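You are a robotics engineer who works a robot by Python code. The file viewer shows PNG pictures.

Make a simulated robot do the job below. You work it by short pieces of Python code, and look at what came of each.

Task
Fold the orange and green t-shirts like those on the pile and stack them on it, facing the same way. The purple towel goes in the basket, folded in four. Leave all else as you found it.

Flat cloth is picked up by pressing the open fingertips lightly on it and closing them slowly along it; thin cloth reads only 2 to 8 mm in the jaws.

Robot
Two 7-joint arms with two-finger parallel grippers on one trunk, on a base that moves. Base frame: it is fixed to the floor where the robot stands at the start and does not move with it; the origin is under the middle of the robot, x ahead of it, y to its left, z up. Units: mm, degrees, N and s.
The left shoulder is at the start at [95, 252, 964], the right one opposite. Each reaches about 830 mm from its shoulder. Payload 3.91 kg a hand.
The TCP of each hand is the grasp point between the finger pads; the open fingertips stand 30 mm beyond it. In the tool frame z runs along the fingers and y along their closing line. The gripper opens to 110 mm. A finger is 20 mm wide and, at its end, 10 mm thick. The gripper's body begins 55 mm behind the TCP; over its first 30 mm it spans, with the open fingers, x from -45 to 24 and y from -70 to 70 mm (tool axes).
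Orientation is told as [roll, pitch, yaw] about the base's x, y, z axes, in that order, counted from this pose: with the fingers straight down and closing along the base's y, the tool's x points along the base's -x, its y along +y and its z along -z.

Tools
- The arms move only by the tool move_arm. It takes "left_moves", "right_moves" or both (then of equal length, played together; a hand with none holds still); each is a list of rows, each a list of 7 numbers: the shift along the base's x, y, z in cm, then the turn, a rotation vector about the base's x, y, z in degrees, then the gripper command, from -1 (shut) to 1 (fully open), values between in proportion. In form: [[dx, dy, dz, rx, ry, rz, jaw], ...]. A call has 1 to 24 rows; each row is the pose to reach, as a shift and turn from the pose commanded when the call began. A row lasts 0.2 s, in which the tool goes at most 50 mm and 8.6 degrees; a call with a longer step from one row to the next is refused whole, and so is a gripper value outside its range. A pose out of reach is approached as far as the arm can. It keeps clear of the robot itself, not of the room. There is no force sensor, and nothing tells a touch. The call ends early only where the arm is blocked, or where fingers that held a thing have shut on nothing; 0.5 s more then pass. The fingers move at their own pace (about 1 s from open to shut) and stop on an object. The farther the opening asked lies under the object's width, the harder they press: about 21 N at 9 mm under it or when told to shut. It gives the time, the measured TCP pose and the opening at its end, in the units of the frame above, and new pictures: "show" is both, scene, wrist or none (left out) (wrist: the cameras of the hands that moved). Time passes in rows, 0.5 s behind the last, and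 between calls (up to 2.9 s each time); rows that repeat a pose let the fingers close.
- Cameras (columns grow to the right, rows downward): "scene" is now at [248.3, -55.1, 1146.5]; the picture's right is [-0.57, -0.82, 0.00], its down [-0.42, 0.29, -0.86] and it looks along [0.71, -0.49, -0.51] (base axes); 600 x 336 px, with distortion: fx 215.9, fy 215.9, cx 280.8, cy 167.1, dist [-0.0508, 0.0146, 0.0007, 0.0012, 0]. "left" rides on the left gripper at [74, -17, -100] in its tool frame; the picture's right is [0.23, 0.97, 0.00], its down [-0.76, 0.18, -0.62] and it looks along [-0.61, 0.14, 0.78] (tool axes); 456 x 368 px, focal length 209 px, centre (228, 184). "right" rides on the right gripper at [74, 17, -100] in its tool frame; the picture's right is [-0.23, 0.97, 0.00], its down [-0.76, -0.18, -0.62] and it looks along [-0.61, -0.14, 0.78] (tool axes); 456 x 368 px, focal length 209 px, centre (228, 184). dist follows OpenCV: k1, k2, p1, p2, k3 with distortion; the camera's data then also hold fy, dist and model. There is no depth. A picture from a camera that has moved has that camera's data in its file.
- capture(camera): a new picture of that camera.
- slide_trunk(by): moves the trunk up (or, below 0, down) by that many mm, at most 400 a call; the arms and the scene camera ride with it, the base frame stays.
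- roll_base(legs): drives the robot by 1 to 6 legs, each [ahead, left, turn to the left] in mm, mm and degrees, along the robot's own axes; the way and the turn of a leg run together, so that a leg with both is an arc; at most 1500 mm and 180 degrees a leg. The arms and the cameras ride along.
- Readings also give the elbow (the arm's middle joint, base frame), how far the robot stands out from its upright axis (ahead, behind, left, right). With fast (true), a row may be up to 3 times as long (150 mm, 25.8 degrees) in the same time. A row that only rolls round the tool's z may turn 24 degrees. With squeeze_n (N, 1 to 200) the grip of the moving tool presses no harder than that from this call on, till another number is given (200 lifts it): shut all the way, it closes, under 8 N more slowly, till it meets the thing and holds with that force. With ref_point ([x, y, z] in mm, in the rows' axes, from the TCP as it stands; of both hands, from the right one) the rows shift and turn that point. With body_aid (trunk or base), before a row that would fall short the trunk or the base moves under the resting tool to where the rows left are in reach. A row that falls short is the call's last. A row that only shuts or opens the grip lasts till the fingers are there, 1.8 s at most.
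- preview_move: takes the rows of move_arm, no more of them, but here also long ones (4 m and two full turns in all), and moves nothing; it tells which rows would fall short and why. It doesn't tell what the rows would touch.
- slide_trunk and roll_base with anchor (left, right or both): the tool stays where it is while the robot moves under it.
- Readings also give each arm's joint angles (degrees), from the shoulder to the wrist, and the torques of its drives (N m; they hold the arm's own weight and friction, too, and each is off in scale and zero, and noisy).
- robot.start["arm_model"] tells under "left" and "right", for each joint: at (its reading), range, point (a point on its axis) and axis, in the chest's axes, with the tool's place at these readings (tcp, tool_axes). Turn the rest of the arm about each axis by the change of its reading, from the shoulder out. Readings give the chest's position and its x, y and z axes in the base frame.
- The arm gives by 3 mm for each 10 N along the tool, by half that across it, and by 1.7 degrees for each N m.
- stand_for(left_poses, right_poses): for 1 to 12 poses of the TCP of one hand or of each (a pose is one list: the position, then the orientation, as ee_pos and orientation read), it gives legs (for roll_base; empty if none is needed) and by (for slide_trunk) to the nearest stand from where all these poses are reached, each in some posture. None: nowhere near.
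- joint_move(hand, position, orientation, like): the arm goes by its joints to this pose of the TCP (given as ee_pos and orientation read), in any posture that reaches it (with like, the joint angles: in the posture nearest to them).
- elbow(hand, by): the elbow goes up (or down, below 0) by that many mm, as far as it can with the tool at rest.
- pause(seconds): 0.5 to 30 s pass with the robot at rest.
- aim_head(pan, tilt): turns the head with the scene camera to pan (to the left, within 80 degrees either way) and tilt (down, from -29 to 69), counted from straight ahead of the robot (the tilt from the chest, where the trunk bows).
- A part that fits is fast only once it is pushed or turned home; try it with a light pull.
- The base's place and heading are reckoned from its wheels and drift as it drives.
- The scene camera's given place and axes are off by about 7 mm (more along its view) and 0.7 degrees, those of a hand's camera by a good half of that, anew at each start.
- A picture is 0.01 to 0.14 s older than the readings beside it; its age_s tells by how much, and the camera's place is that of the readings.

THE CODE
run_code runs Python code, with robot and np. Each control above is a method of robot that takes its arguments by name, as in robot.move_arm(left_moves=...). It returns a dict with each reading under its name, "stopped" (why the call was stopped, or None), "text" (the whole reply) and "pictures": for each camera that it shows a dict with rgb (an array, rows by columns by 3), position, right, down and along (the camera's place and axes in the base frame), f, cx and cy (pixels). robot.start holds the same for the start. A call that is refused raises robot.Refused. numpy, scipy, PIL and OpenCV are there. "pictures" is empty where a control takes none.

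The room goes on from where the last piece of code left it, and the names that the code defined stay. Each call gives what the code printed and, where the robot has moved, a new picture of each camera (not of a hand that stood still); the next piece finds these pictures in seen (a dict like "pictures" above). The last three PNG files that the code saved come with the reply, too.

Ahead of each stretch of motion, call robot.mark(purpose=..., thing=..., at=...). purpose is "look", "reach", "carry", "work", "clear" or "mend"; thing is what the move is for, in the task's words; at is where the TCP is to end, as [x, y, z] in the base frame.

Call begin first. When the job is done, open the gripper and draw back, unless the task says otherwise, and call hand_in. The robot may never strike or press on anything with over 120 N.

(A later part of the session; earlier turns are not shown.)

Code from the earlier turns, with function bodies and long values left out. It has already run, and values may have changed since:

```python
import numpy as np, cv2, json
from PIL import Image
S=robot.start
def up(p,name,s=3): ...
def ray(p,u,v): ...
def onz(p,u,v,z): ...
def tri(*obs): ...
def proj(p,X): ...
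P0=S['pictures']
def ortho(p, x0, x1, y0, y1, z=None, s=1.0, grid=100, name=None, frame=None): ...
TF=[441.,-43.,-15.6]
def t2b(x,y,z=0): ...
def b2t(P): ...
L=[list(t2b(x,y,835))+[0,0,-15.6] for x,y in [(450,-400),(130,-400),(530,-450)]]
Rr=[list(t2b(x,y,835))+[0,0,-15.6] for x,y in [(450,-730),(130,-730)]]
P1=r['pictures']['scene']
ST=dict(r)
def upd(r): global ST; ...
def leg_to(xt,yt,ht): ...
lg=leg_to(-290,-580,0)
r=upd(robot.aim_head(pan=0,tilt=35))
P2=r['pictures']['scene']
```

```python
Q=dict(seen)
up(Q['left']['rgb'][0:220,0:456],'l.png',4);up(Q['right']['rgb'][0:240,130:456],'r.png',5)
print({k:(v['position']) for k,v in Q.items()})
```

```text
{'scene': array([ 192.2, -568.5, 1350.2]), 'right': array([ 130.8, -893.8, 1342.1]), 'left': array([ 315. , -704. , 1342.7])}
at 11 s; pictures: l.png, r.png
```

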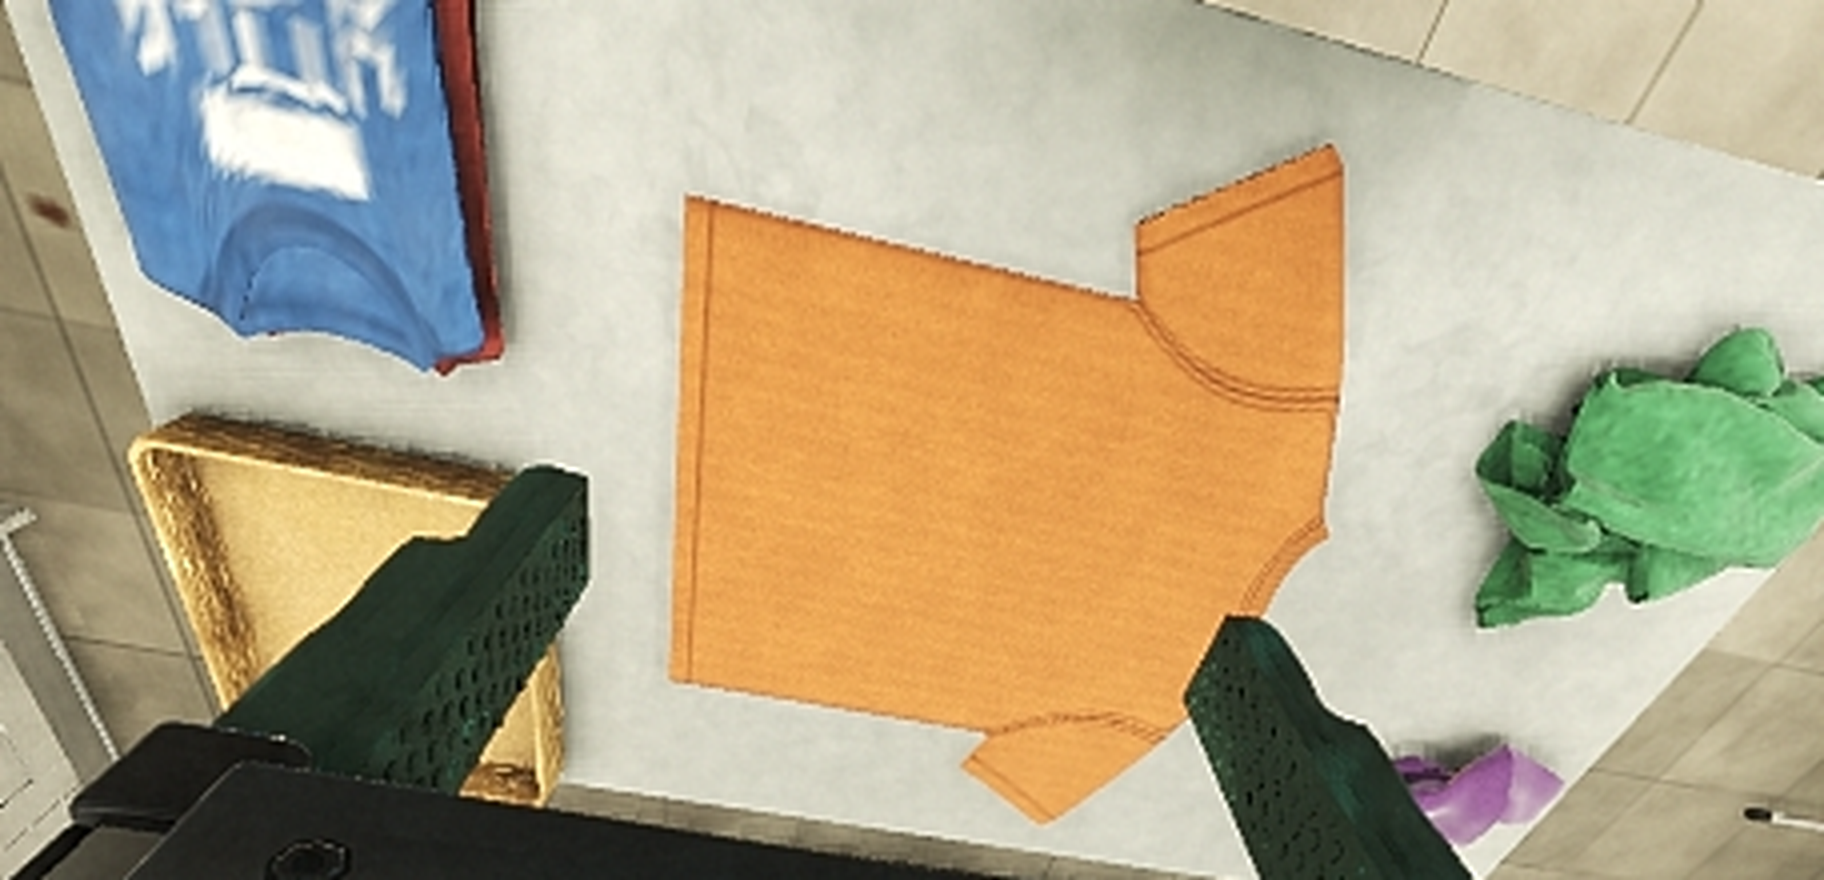

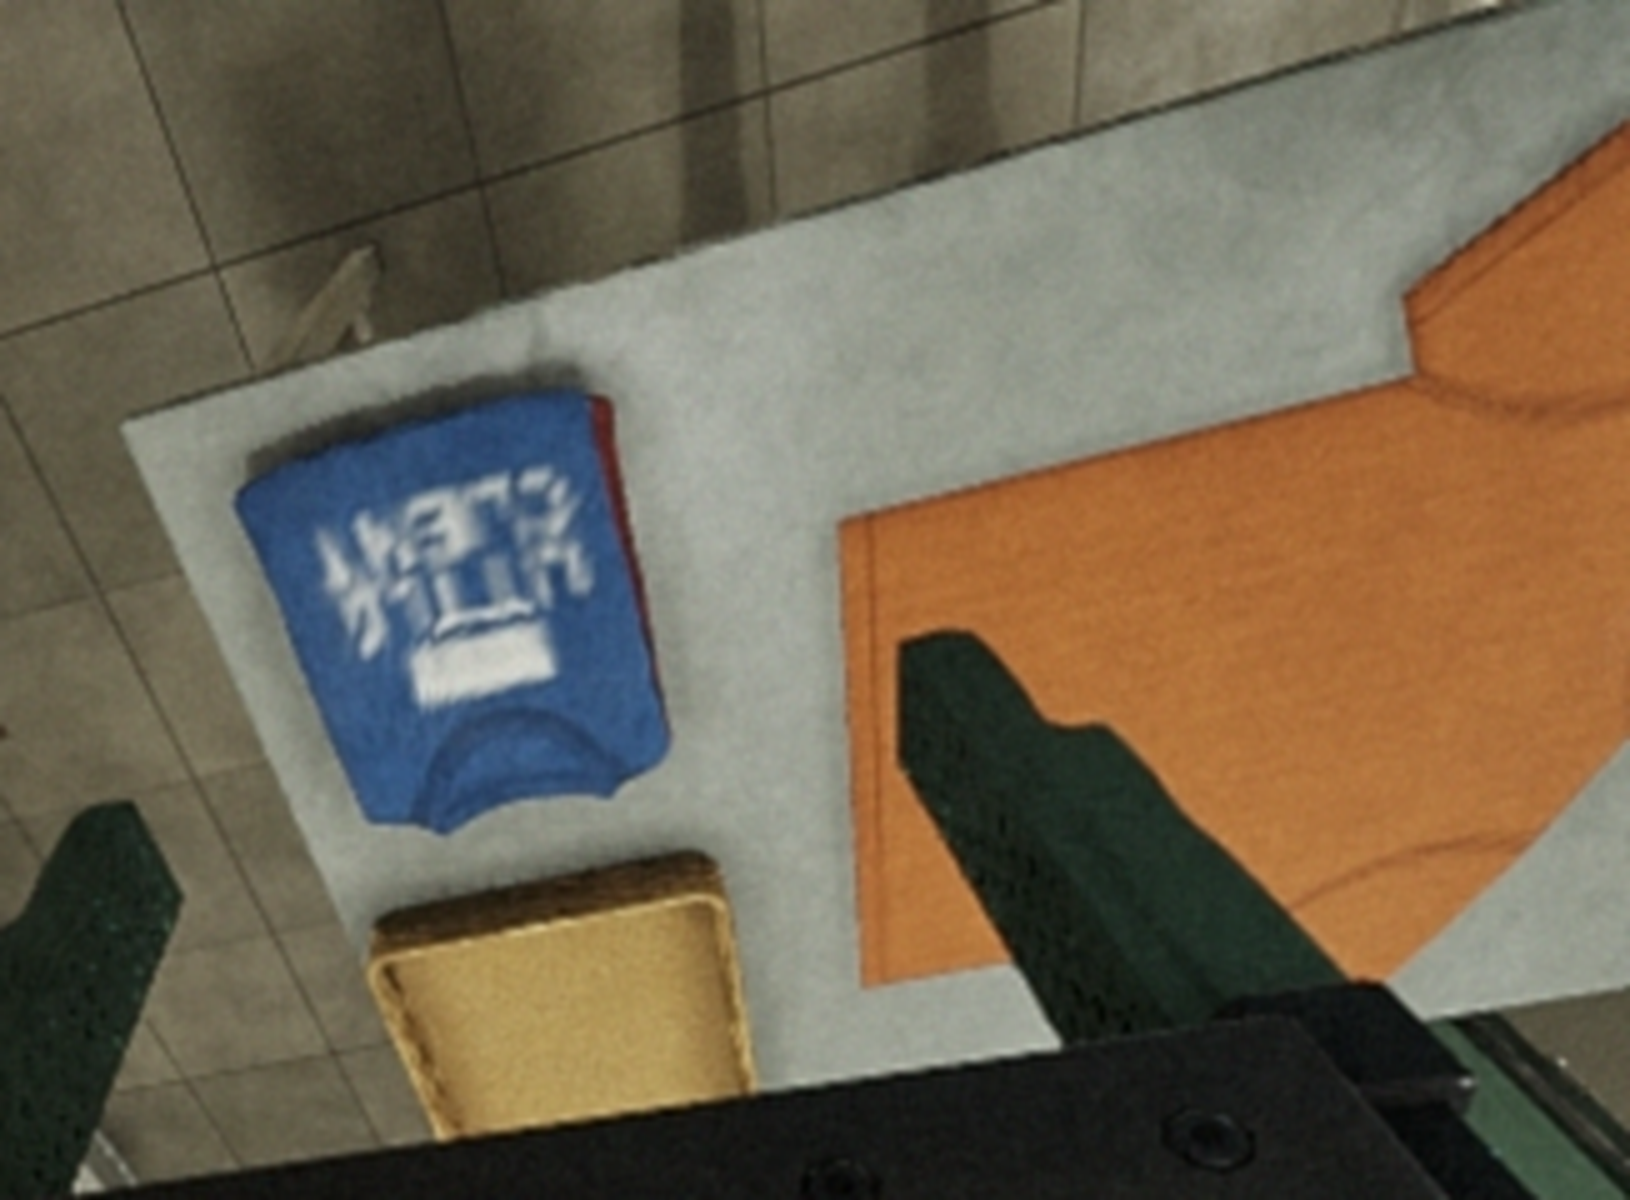

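```python
s_,l_,r_=P2,Q['left'],Q['right']
def L4(U,V): return (l_,U/4,V/4)
def R5(U,V): return (r_,130+U/5,V/5)
def S3(U,V): return (s_,U/3-.5,V/3-.5)
pts={'hem_near':[S3(1089,885),L4(686,196),R5(838,522)],
'hem_far':[S3(1002,604),L4(670,681),R5(863,988)],
'cuff_near_low':[S3(783,942),L4(1136,225),R5(1403,297)],
'pit_near':[S3(771,893),L4(1136,299),R5(1415,375)],
'cuff_far_low':[S3(802,583),L4(961,768)],
'cuff_far_top':[S3(738,557),L4(1044,826)],
'neck_near':[S3(579,770),L4(1328,538)],
'blue_neckL':[S3(1205,740),L4(432,371),R5(613,797)],
'blue_neckR':[S3(1306,736),L4(243,337),R5(443,835)],
'blue_shR':[S3(1362,752),L4(143,275),R5(368,822)],
'blue_botR':[S3(1555,995),R5(236,497)],
}
for k,o in pts.items():
    X,e=tri(*o);print(k,b2t(X).round(1),e, 'wrist only', b2t(tri(*o[1:])[0]).round(1) if len(o)==3 else '')
```

```text
hem_near [ 134.8 -775.5  814.2] [5.7, 6.4, 3.1] wrist only [ 130.4 -778.4  827.7]
hem_far [ 457.9 -772.9  811.5] [4.8, 6.0, 5.0] wrist only [ 445.5 -775.4  826.1]
cuff_near_low [  94.8 -536.7  822.1] [6.0, 6.9, 2.8] wrist only [  91.  -547.1  838.1]
pit_near [ 128.1 -525.   825.2] [5.1, 6.2, 3.3] wrist only [ 123.7 -534.8  840.1]
cuff_far_low [ 490.4 -532.6  813.8] [4.1, 4.1] wrist only 
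cuff_far_top [ 529.4 -449.7  824. ] [3.0, 3.0] wrist only 
neck_near [ 237.1 -340.   815.5] [5.2, 5.2] wrist only 
blue_neckL [ 247.7 -910.9  839.6] [3.5, 4.5, 3.9] wrist only [ 243.3 -910.6  847.8]
blue_neckR [  251.5 -1011.7   836.6] [4.7, 4.7, 3.0] wrist only [  246.  -1009.5   847.4]
blue_shR [  227.8 -1048.6   844.5] [6.3, 6.1, 2.9] wrist only [  221.1 -1045.1   857.6]
blue_botR [   48.  -1054.6   836.9] [0.4, 0.4] wrist only
at 11 s; pictures: none, as the robot has not moved
```

```python
from scipy.spatial.transform import Rotation as Rot, Slerp
ALL=[('P0',P0,dict(S)),('Q',Q,dict(ST))]
a=ortho(r_,-20,600,-1120,-700,z=845,s=1.6,frame=TF,grid=50)
b=ortho(s_,-20,600,-1120,-700,z=845,s=1.6,frame=TF,grid=50)
Image.fromarray(np.hstack([a,b])).save('o.png')
R0=Rot.from_matrix(np.diag([-1.,1,-1]))
def Rori(o): return Rot.from_euler('xyz',o,degrees=True)
def RT(yaw=0,pitch=0,roll=0):
    # table frame: yaw about z first, then pitch about table y (neg = fingers point away), roll about table x
    return Rot.from_euler('z',TF[2],degrees=True)*Rot.from_euler('x',roll,degrees=True)*Rot.from_euler('y',pitch,degrees=True)*Rot.from_euler('z',yaw,degrees=True)
CMD={h:[np.array(ST[h+'_ee_pos'],float),Rori(ST[h+'_orientation']),110.] for h in('left','right')}
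def W(x,y,z,yaw=0,pitch=0,roll=0,j=None): return [t2b(x,y,z),RT(yaw,pitch,roll),j]
def seg(a,b,n,ease=False):
    sl=Slerp([0,1],Rot.concatenate([a[1],b[1]]));out=[]
    jb=a[2] if b[2] is None else b[2]
    for i in range(1,n+1):
        t=i/n
        if ease: t=0.5*t+0.5*(3*t*t-2*t**3)
        out.append([a[0]+(b[0]-a[0])*t,sl(t),a[2]+(jb-a[2])*t])
    return out
def need(a,b,v=45,w=8): return max(1,int(np.ceil(max(np.linalg.norm(b[0]-a[0])/v,np.degrees((b[1]*a[1].inv()).magnitude())/w))))
def plan(L=None,R=None,v=45,w=8,ns=None):
    hs={h:list(p) for h,p in(('left',L),('right',R)) if p is not None}
    cur={h:CMD[h] for h in hs};out={h:[] for h in hs}
    for i in range(len(next(iter(hs.values())))):
        n=max(need(cur[h],hs[h][i],v[i] if isinstance(v,list) else v,w) for h in hs)
        if ns and ns[i]: n=max(n,ns[i])
        for h in hs:
            s=seg(cur[h],hs[h][i],n);out[h]+=s;cur[h]=s[-1]
    return out
def rows(h,ps,ref=None):
    p0,r0,_=ref or CMD[h]
    return [[float(x) for x in list((p-p0)/10)+list((r*r0.inv()).as_rotvec(degrees=True))+[np.clip(j/55-1,-1,1)]] for p,r,j in ps]
def prev(pl):
    n=len(next(iter(pl.values())));idx=np.unique(np.round(np.linspace(0,n-1,min(n,24))).astype(int))
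    r=robot.preview_move(**{h+'_moves':rows(h,[pl[h][i] for i in idx]) for h in pl});print(r['text'])
def state():
    for h in('left','right'):
        print(h,b2t(ST[h+'_ee_pos']).round(1),'cmd',b2t(CMD[h][0]).round(1),'rot err %.1f'%np.degrees((Rori(ST[h+'_orientation'])*CMD[h][1].inv()).magnitude()),'open',ST[h+'_opening'],'q',ST[h+'_joint angles'],'elb',b2t(ST[h+'_elbow']).round(0))
def run(pl,show=None,quiet=False,**kw):
    n=len(next(iter(pl.values())));k=int(np.ceil(n/24));sz=int(np.ceil(n/k))
    for i in range(0,n,sz):
        a={h+'_moves':rows(h,pl[h][i:i+sz]) for h in pl}
        if show and i+sz>=n: a['show']=show
        r=upd(robot.move_arm(**a,**kw))
        for h in pl: CMD[h]=list(pl[h][i:i+sz][-1])
        if r['stopped']:
            print('STOPPED',r['stopped']);print(r['text']);break
    if not quiet: state()
    return r
def mark(purpose,thing,p): robot.mark(purpose=purpose,thing=thing,at=[float(x) for x in (p[0] if isinstance(p,list) and isinstance(p[0],np.ndarray) else p)])
pl=plan([W(60,-470,1050,-90,j=60)],[W(135,-750,1050,90,j=60)]);print(len(pl['left']));prev(pl)
pl=plan([W(60,-470,1050,-90,j=60),W(60,-470,840,-90),W(200,-470,960,-90),W(350,-470,850,-90,20)],[W(135,-750,1050,90,j=60),W(135,-750,840,90),W(200,-750,900,90),W(280,-750,850,90,20)]);prev(pl)
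```

```text
12
every row is in reach
left hand would fall short: row 12, 13, 14, 15, 16, 17, 18, 19, 20, 21, 22, 23, 24 (row 12: joint 6, 7 at its end (1 is at the shoulder); short by 11.0 mm and 1.0 degrees; the last pose is in reach with the trunk moved by -150.0 mm; with body_aid the robot looks for a place from which the rows are in reach)
right hand would fall short: row 21, 22, 23, 24 (row 21: joint 1, 2 at its end (1 is at the shoulder); short by 15.0 mm and 3.0 degrees; another posture of the arm reaches the last pose; with body_aid the robot looks for a place from which the rows are in reach)
at 11 s; pictures: scene, o.png
```

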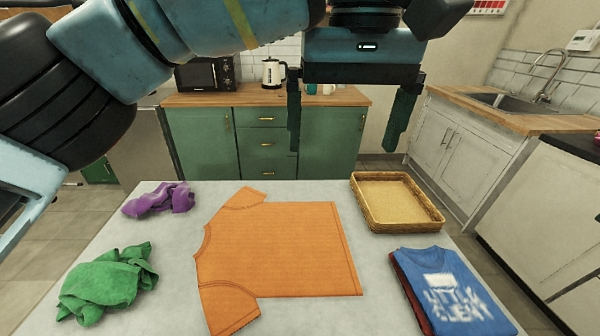

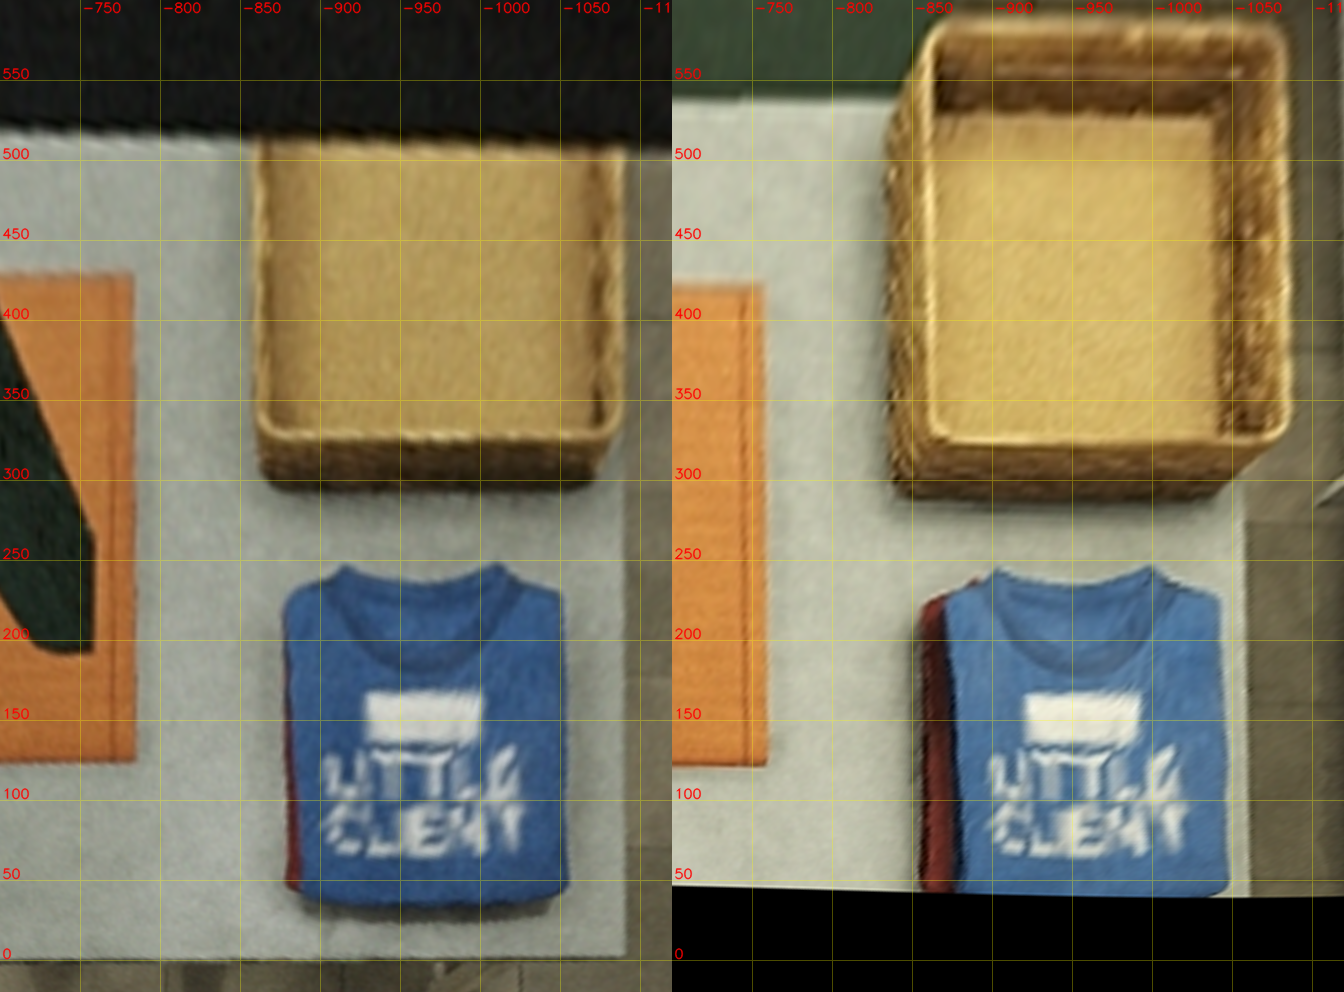

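```python
from scipy.optimize import least_squares
AM=S['arm_model']
def rotm(a,t):
    K=np.array([[0,-a[2],a[1]],[a[2],0,-a[0]],[-a[1],a[0],0]]);return np.eye(3)+np.sin(t)*K+(1-np.cos(t))*K@K
MD={}
for h in AM:
    m=AM[h];ax=np.array(m['axis']);ax/=np.linalg.norm(ax,axis=1)[:,None]
    MD[h]=dict(at=np.array(m['at']),rg=np.array(m['range']),pt=np.array(m['point']),ax=ax,tcp=np.array(m['tcp']),T=np.array(m['tool_axes']).T)
def fk(h,q,full=False):
    m=MD[h];R=np.eye(3);t=np.zeros(3);pts=[];axs=[]
    for i in range(7):
        pts.append(R@m['pt'][i]+t);axs.append(R@m['ax'][i])
        Ri=rotm(m['ax'][i],np.radians(q[i]-m['at'][i]));t=t+R@(m['pt'][i]-Ri@m['pt'][i]);R=R@Ri
    p=R@m['tcp']+t;T=R@m['T']
    return (p,T,np.array(pts),np.array(axs)) if full else (p,T)
def chest(dx=0,dy=0,st=None):
    st=st or ST
    return np.array(st['chest position'])+t2b(dx,dy)-t2b(0,0),np.array(st['chest axes']).T
for h in MD:
    c,C=chest();p,T=fk(h,ST[h+'_joint angles']);print(c+C@p,ST[h+'_ee_pos'],(C@T).round(2))
def ik(h,w,q0,ch=None,it=60,center=0.02):
    c,C=ch or chest();m=MD[h];pd=C.T@(w[0]-c);Td=C.T@(w[1]*R0).as_matrix()
    q=np.array(q0,float);lo,hi=m['rg'][:,0]+1,m['rg'][:,1]-1;mid=(lo+hi)/2;hw=(hi-lo)/2
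    for k in range(it):
        p,T,pts,axs=fk(h,q,True)
        e=np.r_[pd-p,200*Rot.from_matrix(Td@T.T).as_rotvec()]
        J=np.vstack([np.cross(axs,p-pts).T,200*axs.T])*np.pi/180
        Wt=np.ones(7)
        for rep in range(2):
            Jw=J*Wt;Ji=Jw.T@np.linalg.inv(Jw@Jw.T+0.3*np.eye(6));dq=Wt*(Ji@e)
            bl=((q<=lo+1e-6)&(dq<0))|((q>=hi-1e-6)&(dq>0))
            if not bl.any():break
            Wt[bl]=0
        if k<it-8 and center:
            g=-((q-mid)/hw)**5*hw*center*5;dq+=Wt*(g-Ji@(Jw@g))
        dq*=min(1,15/max(1e-9,np.abs(dq).max()));q=np.clip(q+dq,lo,hi)
    p,T,pts,axs=fk(h,q,True)
    return q.round(0),round(float(np.linalg.norm(np.r_[pd-p,200*Rot.from_matrix(Td@T.T).as_rotvec()])),1),b2t(c+C@pts[3]).round(0),round(float(np.minimum(q-lo,hi-q).min()))
rng=np.random.default_rng(0)
def sols(h,w,ch=None,n=14):
    out=[]
    for i in range(n):
        m=MD[h];q0=m['rg'][:,0]+rng.uniform(.15,.85,7)*(m['rg'][:,1]-m['rg'][:,0])
        s=ik(h,w,q0,ch)
        if s[1]<3 and not any(np.abs(s[0]-o[0]).max()<30 for o in out): out.append(s)
    return out
ch=chest(110,0)
for h,y in(('left',-460),('right',-750)):
  for yaw in(-90,0,90):
    for x in(60,280,450):
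        print(h,yaw,x,[(list(map(int,s[0])),list(map(int,s[2])),s[3]) for s in sols(h,W(x,y,840,yaw),ch,8)])
```

```text
[ 390.30581231 -708.09175514 1241.56250519] [390.3, -708.0, 1241.7] [[-0.96  0.28 -0.01]
 [ 0.28  0.96 -0.  ]
 [ 0.01 -0.   -1.  ]]
[ 196.8555642  -931.88243567 1243.3265193 ] [196.8, -931.7, 1242.9] [[-0.96  0.29  0.01]
 [ 0.29  0.96 -0.  ]
 [-0.01  0.   -1.  ]]
left -90 60 [([93, 33, -104, 142, 60, -89, 22], [150, -165, 1051], 1), ([113, 26, -122, 142, -117, 72, -149], [187, -200, 1139], 1)]
left -90 280 [([95, 31, -88, 102, 72, -85, -17], [161, -177, 1064], 29)]
left -90 450 [([92, 9, -67, 50, 61, -90, -53], [188, -297, 1046], 24), ([104, 11, -96, 50, -93, 78, 130], [202, -289, 1098], 33), ([78, -22, 19, 50, 151, 100, 91], [143, -438, 1002], 0), ([77, -8, -12, 50, 5, -103, -74], [155, -378, 989], 11)]
left 0 60 [([89, 34, -100, 142, 59, -92, 110], [141, -162, 1034], 1), ([59, 32, -71, 142, 48, -114, 94], [56, -170, 923], 0)]
left 0 280 [([93, 31, -86, 102, 71, -87, 72], [158, -177, 1055], 27)]
left 0 450 [([99, 11, -85, 50, 78, -82, 40], [198, -289, 1079], 32), ([78, -8, -13, 50, 6, -103, 17], [156, -376, 989], 11)]
left 90 60 [([97, 32, -107, 142, -120, 86, 23], [158, -169, 1064], 1)]
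left 90 280 []
left 90 450 [([77, -12, -5, 50, -3, -103, 102], [151, -393, 989], 10), ([103, 11, -94, 50, -95, 78, -50], [201, -289, 1095], 33)]
right -90 60 []
right -90 280 [([-60, 146, 59, 105, -92, 62, -21], [156, -992, 1176], 0), ([60, 25, -41, 105, 44, -114, 137], [68, -948, 925], 0), ([98, 39, -92, 105, -106, 82, -24], [131, -1015, 1083], 32)]
right -90 450 [([104, 17, -95, 52, -93, 77, -55], [188, -898, 1100], 37), ([77, -14, 13, 52, -19, -103, 88], [144, -750, 988], 8)]
right 0 60 []
right 0 280 [([92, 39, -84, 105, 71, -86, 65], [123, -1014, 1060], 28), ([101, 39, -96, 105, -104, 79, -113], [135, -1014, 1097], 35)]
right 0 450 [([76, -9, 1, 52, -7, -104, 4], [146, -775, 982], 10), ([92, 16, -68, 52, 64, -89, 32], [176, -890, 1049], 25), ([104, 17, -95, 52, -93, 77, -145], [188, -898, 1099], 26)]
right 90 60 []
right 90 280 [([-60, 146, 59, 105, 88, -62, -21], [156, -992, 1176], 0), ([88, 39, -79, 105, -111, 90, 153], [117, -1012, 1043], 18)]
right 90 450 [([95, 17, -76, 52, 71, -86, -57], [180, -895, 1063], 28)]
at 11 s; pictures: none, as the robot has not moved
```

```python
def jm(h,w,like):
    o=w[1].as_euler('xyz',degrees=True)
    r=upd(robot.joint_move(hand=h,position=[float(x) for x in w[0]],orientation=[float(x) for x in o],like=[float(x) for x in like]))
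    CMD[h]=[w[0].copy(),w[1],CMD[h][2]]
    if r['stopped']: print(r['text'])
    return r
def snap(cams=('scene','left','right')):
    out={}
    for c in cams:
        r=robot.capture(camera=c);out[c]=r['pictures'][c]
    ALL.append((len(ALL),out,dict(ST)));return out
wl=W(68,-485,1020,-60);wr=W(140,-752,1020,90)
ql=ik('left',wl,[95,31,-88,110,72,-85,0]);qr=ik('right',wr,[95,31,-88,110,72,-85,0]);print(ql,qr)
mark('reach','orange t-shirt, near sleeve',wl);jm('left',wl,ql[0])
mark('reach','orange t-shirt, near hem corner',wr);jm('right',wr,qr[0])
state();A1=snap()
up(A1['left'],'l.png',3);up(A1['right'],'r.png',3)
```

```text
(array([124.,  31., -91., 125.,  99., -89.,  35.]), 0.0, array([  64., -176., 1211.]), 18) (array([122.,  43., -90., 116.,  97., -92., -18.]), 0.0, array([   16., -1034.,  1196.]), 22)
left [  68.3 -485.1 1020. ] cmd [  68. -485. 1020.] rot err 0.3 open 110.0 q [122.2, 31.4, -88.8, 125.2, 98.6, -90.2, 34.6] elb [  65. -176. 1203.]
right [ 140.3 -752.4 1020.6] cmd [ 140. -752. 1020.] rot err 0.1 open 110.0 q [119.0, 43.4, -86.8, 115.8, 95.9, -94.3, -18.1] elb [   16. -1034.  1185.]
at 21 s; pictures: scene, right, left, l.png, r.png
```

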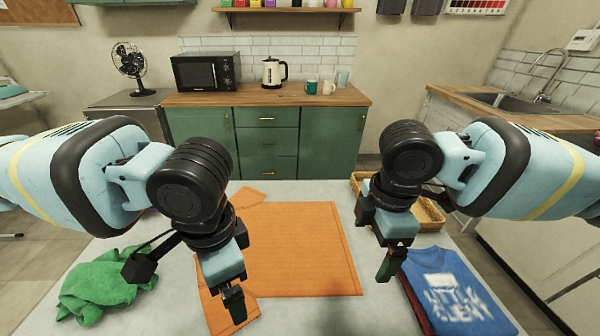

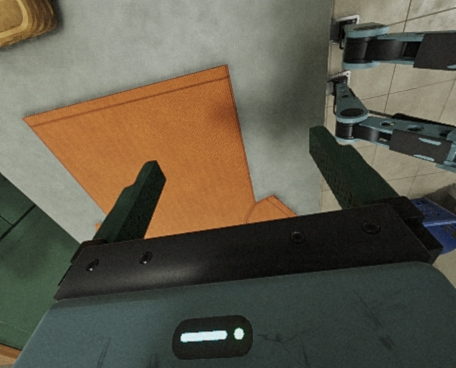

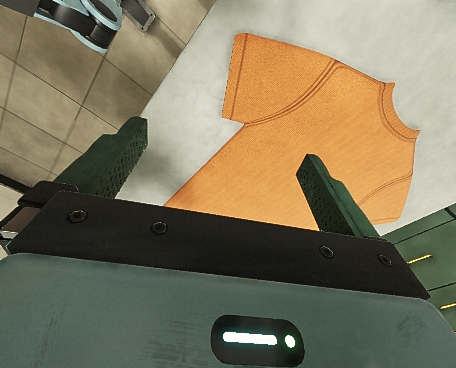

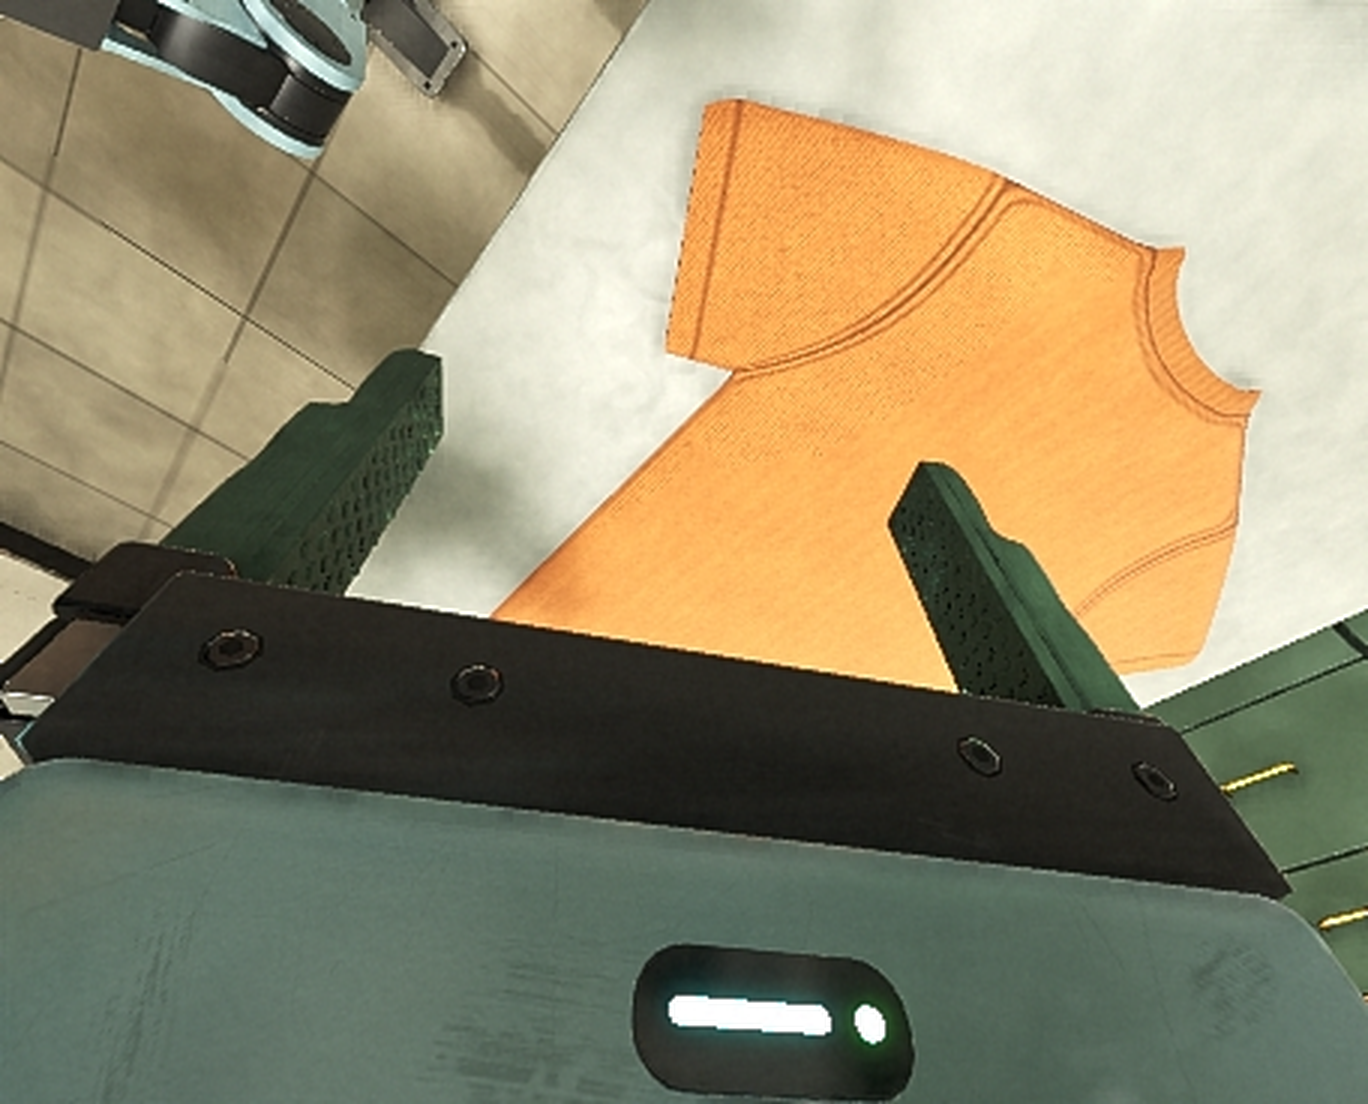

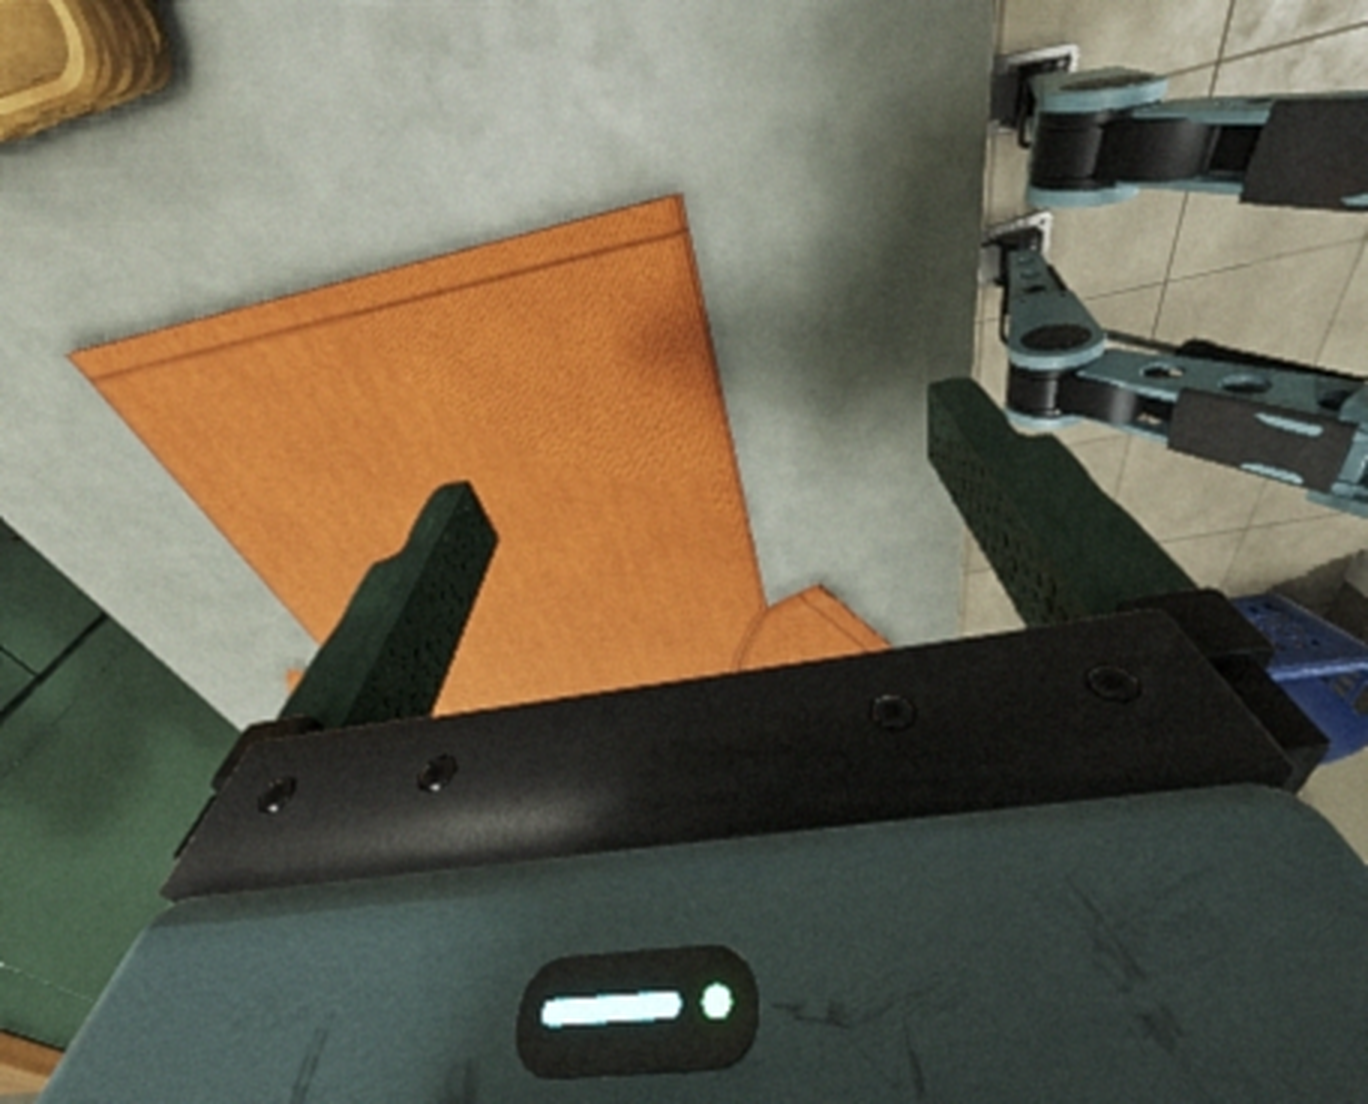

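```python
CAL={c:np.zeros(6) for c in('scene','left','right')}
def cal(p,c,par=None):
    if p.get('_cal') and par is None: return p
    par=CAL[c] if par is None else par
    M=np.array([p['right'],p['down'],p['along']]).T
    M2=M@Rot.from_rotvec(par[:3],degrees=True).as_matrix()
    q=dict(p);q['right'],q['down'],q['along']=M2.T;q['position']=np.array(p['position'])+M@par[3:];q['_cal']=1;return q
OB=[]
def ob(p,c,s,d,off=(0,0)):
    for k,(U,V) in d.items(): OB.append((p,c,k,off[0]+U/s-(.5 if c=='scene' else 0),off[1]+V/s-(.5 if c=='scene' else 0)))
ob(A1['left'],'left',3,dict(cnt=(707,103),cnl=(667,351),pn=(735,373),nn=(1185,247),nf=(1259,391)))
ob(A1['right'],'right',3,dict(hn=(681,194),hf=(68,355),pn=(766,607),cnl=(820,586),cfl=(288,671)))
ob(Q['left'],'left',4,dict(hn=(686,196),hf=(670,681),cnl=(1136,225),pn=(1136,299),cnt=(1333,144),nn=(1328,538),cfl=(961,768),cft=(1044,826),bl=(432,371),br=(243,337)))
ob(Q['right'],'right',5,dict(hn=(838,522),hf=(863,988),cnl=(1403,297),pn=(1415,375),bl=(613,797),br=(443,835)),off=(130,0))
ob(P2,'scene',3,dict(hn=(1089,885),hf=(1002,604),cnl=(783,942),pn=(771,893),cfl=(802,583),cft=(738,557),nn=(579,770),nf=(611,680),bl=(1205,740),br=(1306,736)))
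names=sorted({o[2] for o in OB});X0=[]
for n in names: X0.append(tri(*[(o[0],o[3],o[4]) for o in OB if o[2]==n])[0])
cams=['scene','left','right'];views=list({id(o[0]):o[0] for o in OB}.keys())
def res(x):
    par={c:x[6*i:6*i+6] for i,c in enumerate(cams)};X=x[19:19+3*len(names)].reshape(-1,3);V=x[19+3*len(names):].reshape(-1,3);r=[]
    for p,c,k,u,v in OB:
        uu,vv=proj(cal(p,c,par[c]),X[names.index(k)]-V[views.index(id(p))]);r+=[(uu-u)/.5,(vv-v)/.5]
    for c in cams:
        sg=1 if c=='scene' else .55
        r+=list(par[c][:3]/(.5*sg))+list(par[c][3:]/(5*sg))
    r+=list(V.ravel()/2)
    for i,n in enumerate(names):
        if n[0]!='b': r.append((X[i,2]-x[18])/1.5)
    return np.array(r,float)
x0=np.r_[np.zeros(18),812,np.ravel(X0),np.zeros(3*len(views))]
f=least_squares(res,x0);x=f.x;cov=np.linalg.inv(f.jac.T@f.jac)
print('z',x[18],np.sqrt(cov[18,18]),'cost',f.cost)
for i,c in enumerate(cams): CAL[c]=x[6*i:6*i+6];print(c,CAL[c].round(2))
for i,n in enumerate(names): print(n,b2t(x[19+3*i:22+3*i]).round(1))
print(x[19+3*len(names):].reshape(-1,3).round(1))
for h in('left','right'):
    Rm=(Rori(ST[h+'_orientation'])*R0).as_matrix()
    print(h,[(np.array(proj(cal(A1[h],h),np.array(ST[h+'_ee_pos'])+Rm@[a,b,30]))*3).round() for a in(10,-10) for b in(-55,55)])
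```

```text
z 797.4387344569109 3.643734453427147 cost 21.174395151855567
scene [ 0.01 -0.08 -0.23 -0.08  1.25 -6.06]
left [-0.19 -0.02  0.33  1.9   4.48  1.7 ]
right [ 0.09 -0.18 -0.55 -0.86 -0.74  2.2 ]
bl [ 253.9 -916.   826.9]
br [  256.9 -1018.5   826.3]
cfl [ 509.8 -527.6  796.8]
cft [ 561.3 -437.6  797.6]
cnl [  99.2 -530.2  799.1]
cnt [  41.5 -440.1  797.1]
hf [ 470.6 -776.   796.8]
hn [ 138.4 -777.8  798.2]
nf [ 354.3 -327.1  797.5]
nn [ 248.5 -325.6  796.7]
pn [ 135.6 -515.7  797.2]
[[ 1.2 -1.3 -0.2]
 [-0.1  1.2  0.4]
 [ 0.8  0.5  1. ]
 [-1.1 -0.7 -1.6]
 [-0.9  0.3  0.4]]
left [array([438., 343.]), array([914., 444.]), array([440., 426.]), array([880., 511.])]
right [array([454., 472.]), array([934., 374.]), array([488., 538.]), array([933., 455.])]
at 21 s; pictures: none, as the robot has not moved
```

```python
ZT=797
wl=W(80,-466,880,-57,j=44);wr=W(156,-757,880,90,j=40)
mark('reach','orange t-shirt, near sleeve and hem corner',W(80,-466,827))
run(plan([wl],[wr],v=35));A2=snap(('left','right'))
up(A2['left']['rgb'][:250],'l.png',3);up(A2['right']['rgb'][:250],'r.png',3)
```

```text
left [  80.1 -466.1  879.9] cmd [  80. -466.  880.] rot err 0.1 open 43.5 q [107.6, 33.8, -100.3, 122.9, 77.6, -81.3, 34.3] elb [  58. -162. 1123.]
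right [ 155.8 -757.6  880. ] cmd [ 156. -757.  880.] rot err 0.2 open 39.8 q [105.6, 42.4, -95.4, 110.8, 79.9, -81.9, -21.1] elb [   18. -1029.  1119.]
at 23 s; pictures: scene, right, left, l.png, r.png
```

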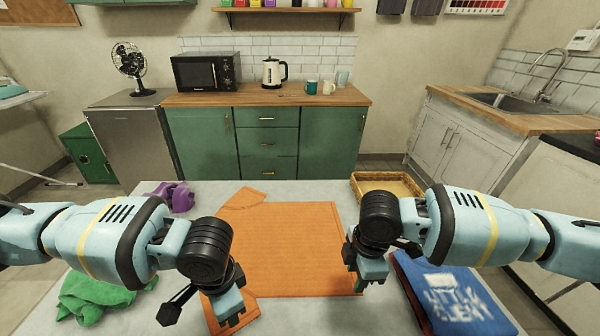

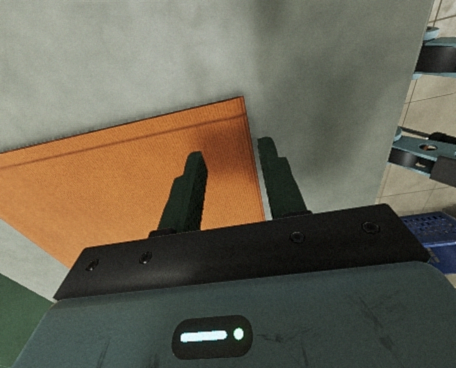

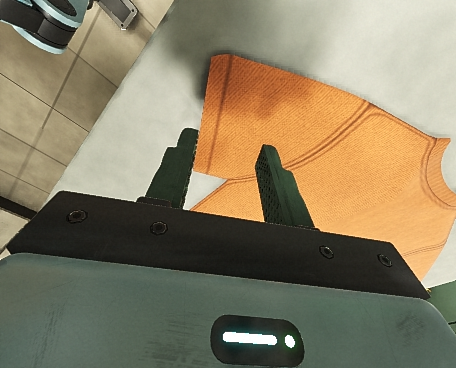

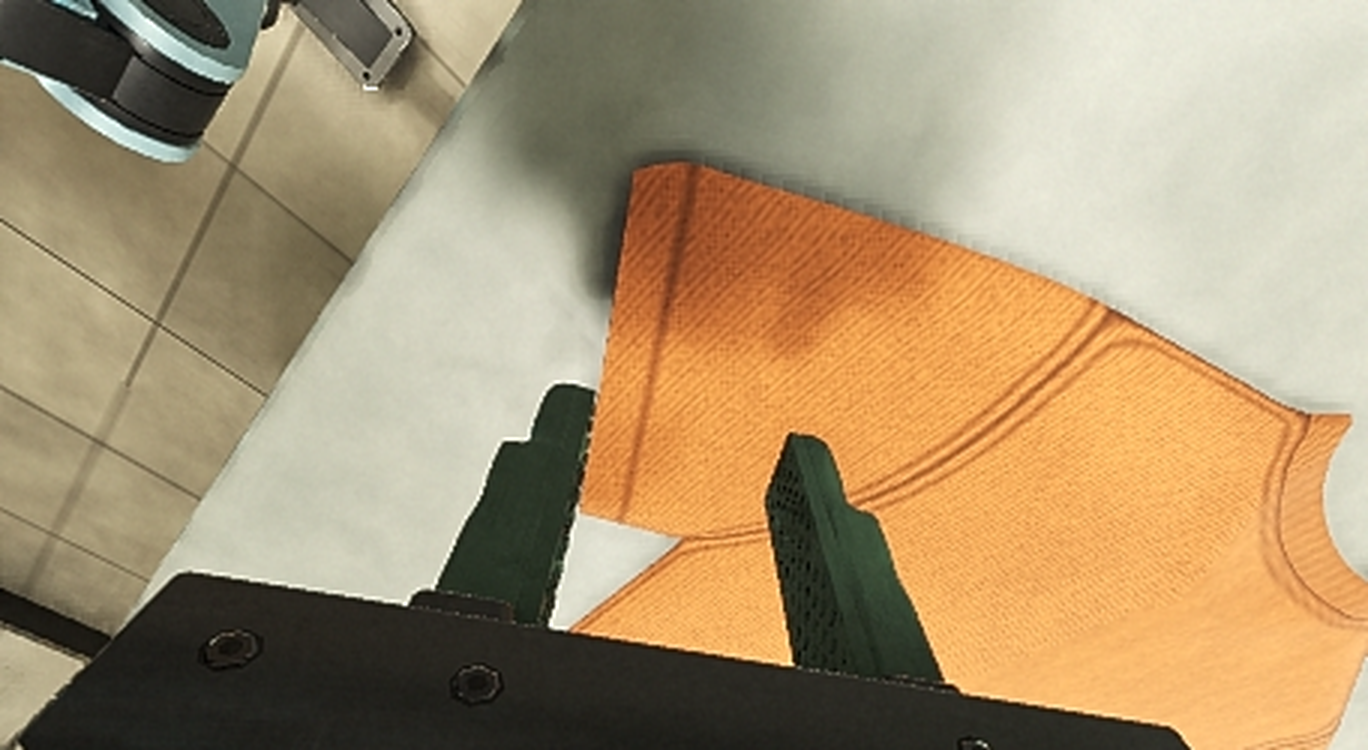

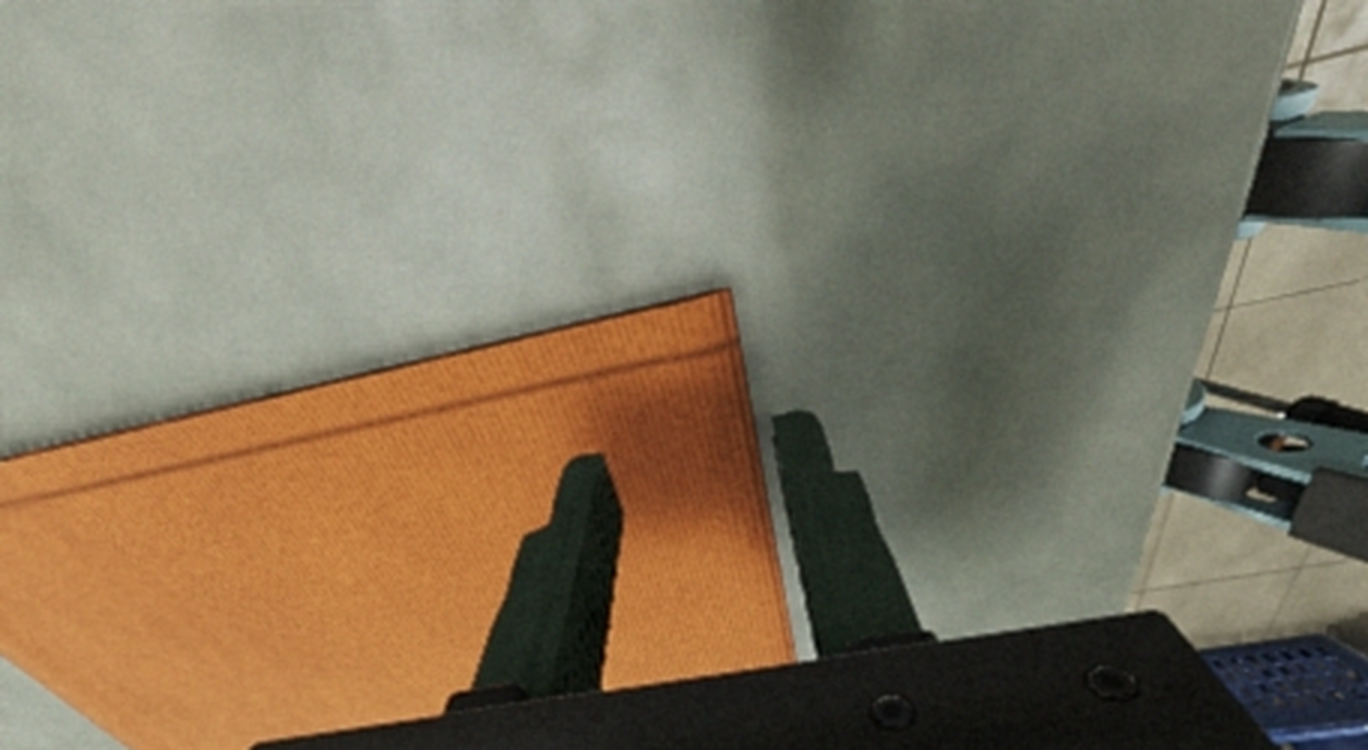

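```python
ob(A2['left'],'left',3,dict(cnt=(634,170),cnl=(579,514),pn=(682,538),nn=(1352,414)))
ob(A2['right'],'right',3,dict(hn=(731,289)))
views=list({id(o[0]):o[0] for o in OB}.keys())
TIP=[]
def tipobs(p,h,st,d):
    Rm=(Rori(st[h+'_orientation'])*R0).as_matrix()
    for (a,b),(U,V) in d.items(): TIP.append((p,h,np.array(st[h+'_ee_pos'])+Rm@[a,b*st[h+'_opening']/2,30],U/3,V/3))
st1=ALL[2][2]
tipobs(A1['left'],'left',st1,{(10,-1):(441,356),(-10,-1):(443,441),(10,1):(920,462),(-10,1):(888,523)})
tipobs(A1['right'],'right',st1,{(10,-1):(467,481),(-10,-1):(498,538),(10,1):(929,385),(-10,1):(928,457)})
tipobs(A2['left'],'left',ST,{(10,-1):(595,390),(10,1):(791,433),(-10,1):(766,503)})
tipobs(A2['right'],'right',ST,{(10,-1):(602,454),(-10,-1):(623,518),(10,1):(773,417)})
def res2(x):
    r=list(res(x));par={c:x[6*i:6*i+6] for i,c in enumerate(cams)}
    for p,h,X,u,v in TIP:
        uu,vv=proj(cal(p,h,par[h]),X);r+=[(uu-u)/1.5,(vv-v)/1.5]
    return np.array(r,float)
x0=np.r_[np.zeros(18),800,np.ravel(X0),np.zeros(3*len(views))]
f=least_squares(res2,x0);x=f.x;cov=np.linalg.inv(f.jac.T@f.jac)
print('z',x[18],np.sqrt(cov[18,18]),'cost',f.cost)
for i,c in enumerate(cams): CAL[c]=x[6*i:6*i+6];print(c,CAL[c].round(2))
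for i,n in enumerate(names): print(n,b2t(x[19+3*i:22+3*i]).round(1))
print(x[19+3*len(names):].reshape(-1,3).round(1));print((f.fun[-2*len(TIP):]*1.5).round(1))
for k in('cnt','cnl','pn','nn','hn'):
    o=[(cal(p,c),u,v) for p,c,n,u,v in OB if n==k and any(p is A[h] for A in(A1,A2) for h in('left','right'))]
    print(k,b2t(tri(*o)[0]).round(1))
```

```text
z 794.6154632852162 1.9367465374699964 cost 39.81449175534455
scene [ 0.02 -0.12 -0.27  0.6   2.63 -7.71]
left [-0.31  0.02  0.28  0.55  0.6   2.73]
right [ 0.08 -0.19 -0.59 -1.67 -1.99 -0.79]
bl [ 253.7 -918.2  823.8]
br [  257.  -1021.5   822.8]
cfl [ 510.8 -527.7  794. ]
cft [ 562.1 -437.1  794.8]
cnl [  97.6 -531.   797.1]
cnt [  39.8 -440.7  794.6]
hf [ 471.7 -777.6  794. ]
hn [ 137.4 -779.5  795. ]
nf [ 353.6 -326.4  794.6]
nn [ 247.3 -324.9  794.1]
pn [ 134.1 -515.6  793.3]
[[ 1.4 -1.8  1.1]
 [-1.4  2.4 -1.9]
 [ 0.5  1.   3.1]
 [-1.  -2.7 -2.6]
 [-1.2  0.3  0.4]
 [ 3.5 -0.6 -0.3]
 [-1.8  1.5  0.3]]
[ 0.5  0.7  0.2 -0.3  0.5 -1.1 -0.7  0.7 -1.8 -0.9 -0.9  1.5  1.3 -0.4
  1.1  1.9  0.9 -0.2 -1.4 -1.2 -1.7 -1.  -0.5 -1.5  0.5 -0.  -0.9 -0.5]
cnt [  35.9 -438.2  816.9]
cnl [  96.5 -530.6  796.7]
pn [ 134.1 -515.4  791.2]
nn [ 245.7 -324.   792.8]
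hn [ 139.2 -780.8  795.5]
at 23 s; pictures: none, as the robot has not moved
```

```python
ZT=794
def jac(h):
    c,C=chest();p,T,pts,axs=fk(h,ST[h+'_joint angles'],True)
    return C@np.cross(axs,p-pts).T/1000
def tq(): return {h:np.array(ST[h+'_joint torques']) for h in('left','right')}
def force(t0):
    for h in t0:
        J=jac(h);d=np.array(ST[h+'_joint torques'])-t0[h]
        F=-np.linalg.lstsq(J.T[:6],d[:6],rcond=None)[0];print(h,'F',F.round(1),'dz',round(ST[h+'_ee_pos'][2]-CMD[h][0][2],1),'open',ST[h+'_opening'])
def at(h,dz=0,z=None,dx=0,dy=0,j=None):
    p=CMD[h][0]+t2b(dx,dy,dz)-t2b(0,0,0)
    if z is not None:p[2]=z
    return [p,CMD[h][1],j]
t0=tq()
run(plan([W(79,-466,840,-57),W(79,-466,826,-57)],[W(156,-760,840,90),W(156,-760,826,90)],v=[25,8]),quiet=True);force(t0)
A3=snap(('left','right'))
up(A3['left']['rgb'][80:220,130:330],'l.png',6);up(A3['right']['rgb'][80:220,130:330],'r.png',6)
```

```text
left F [0.9 1.1 7.3] dz 3.0 open 43.5
right F [-0.8 -2.  18.6] dz 7.6 open 39.0
at 24 s; pictures: scene, right, left, l.png, r.png
```

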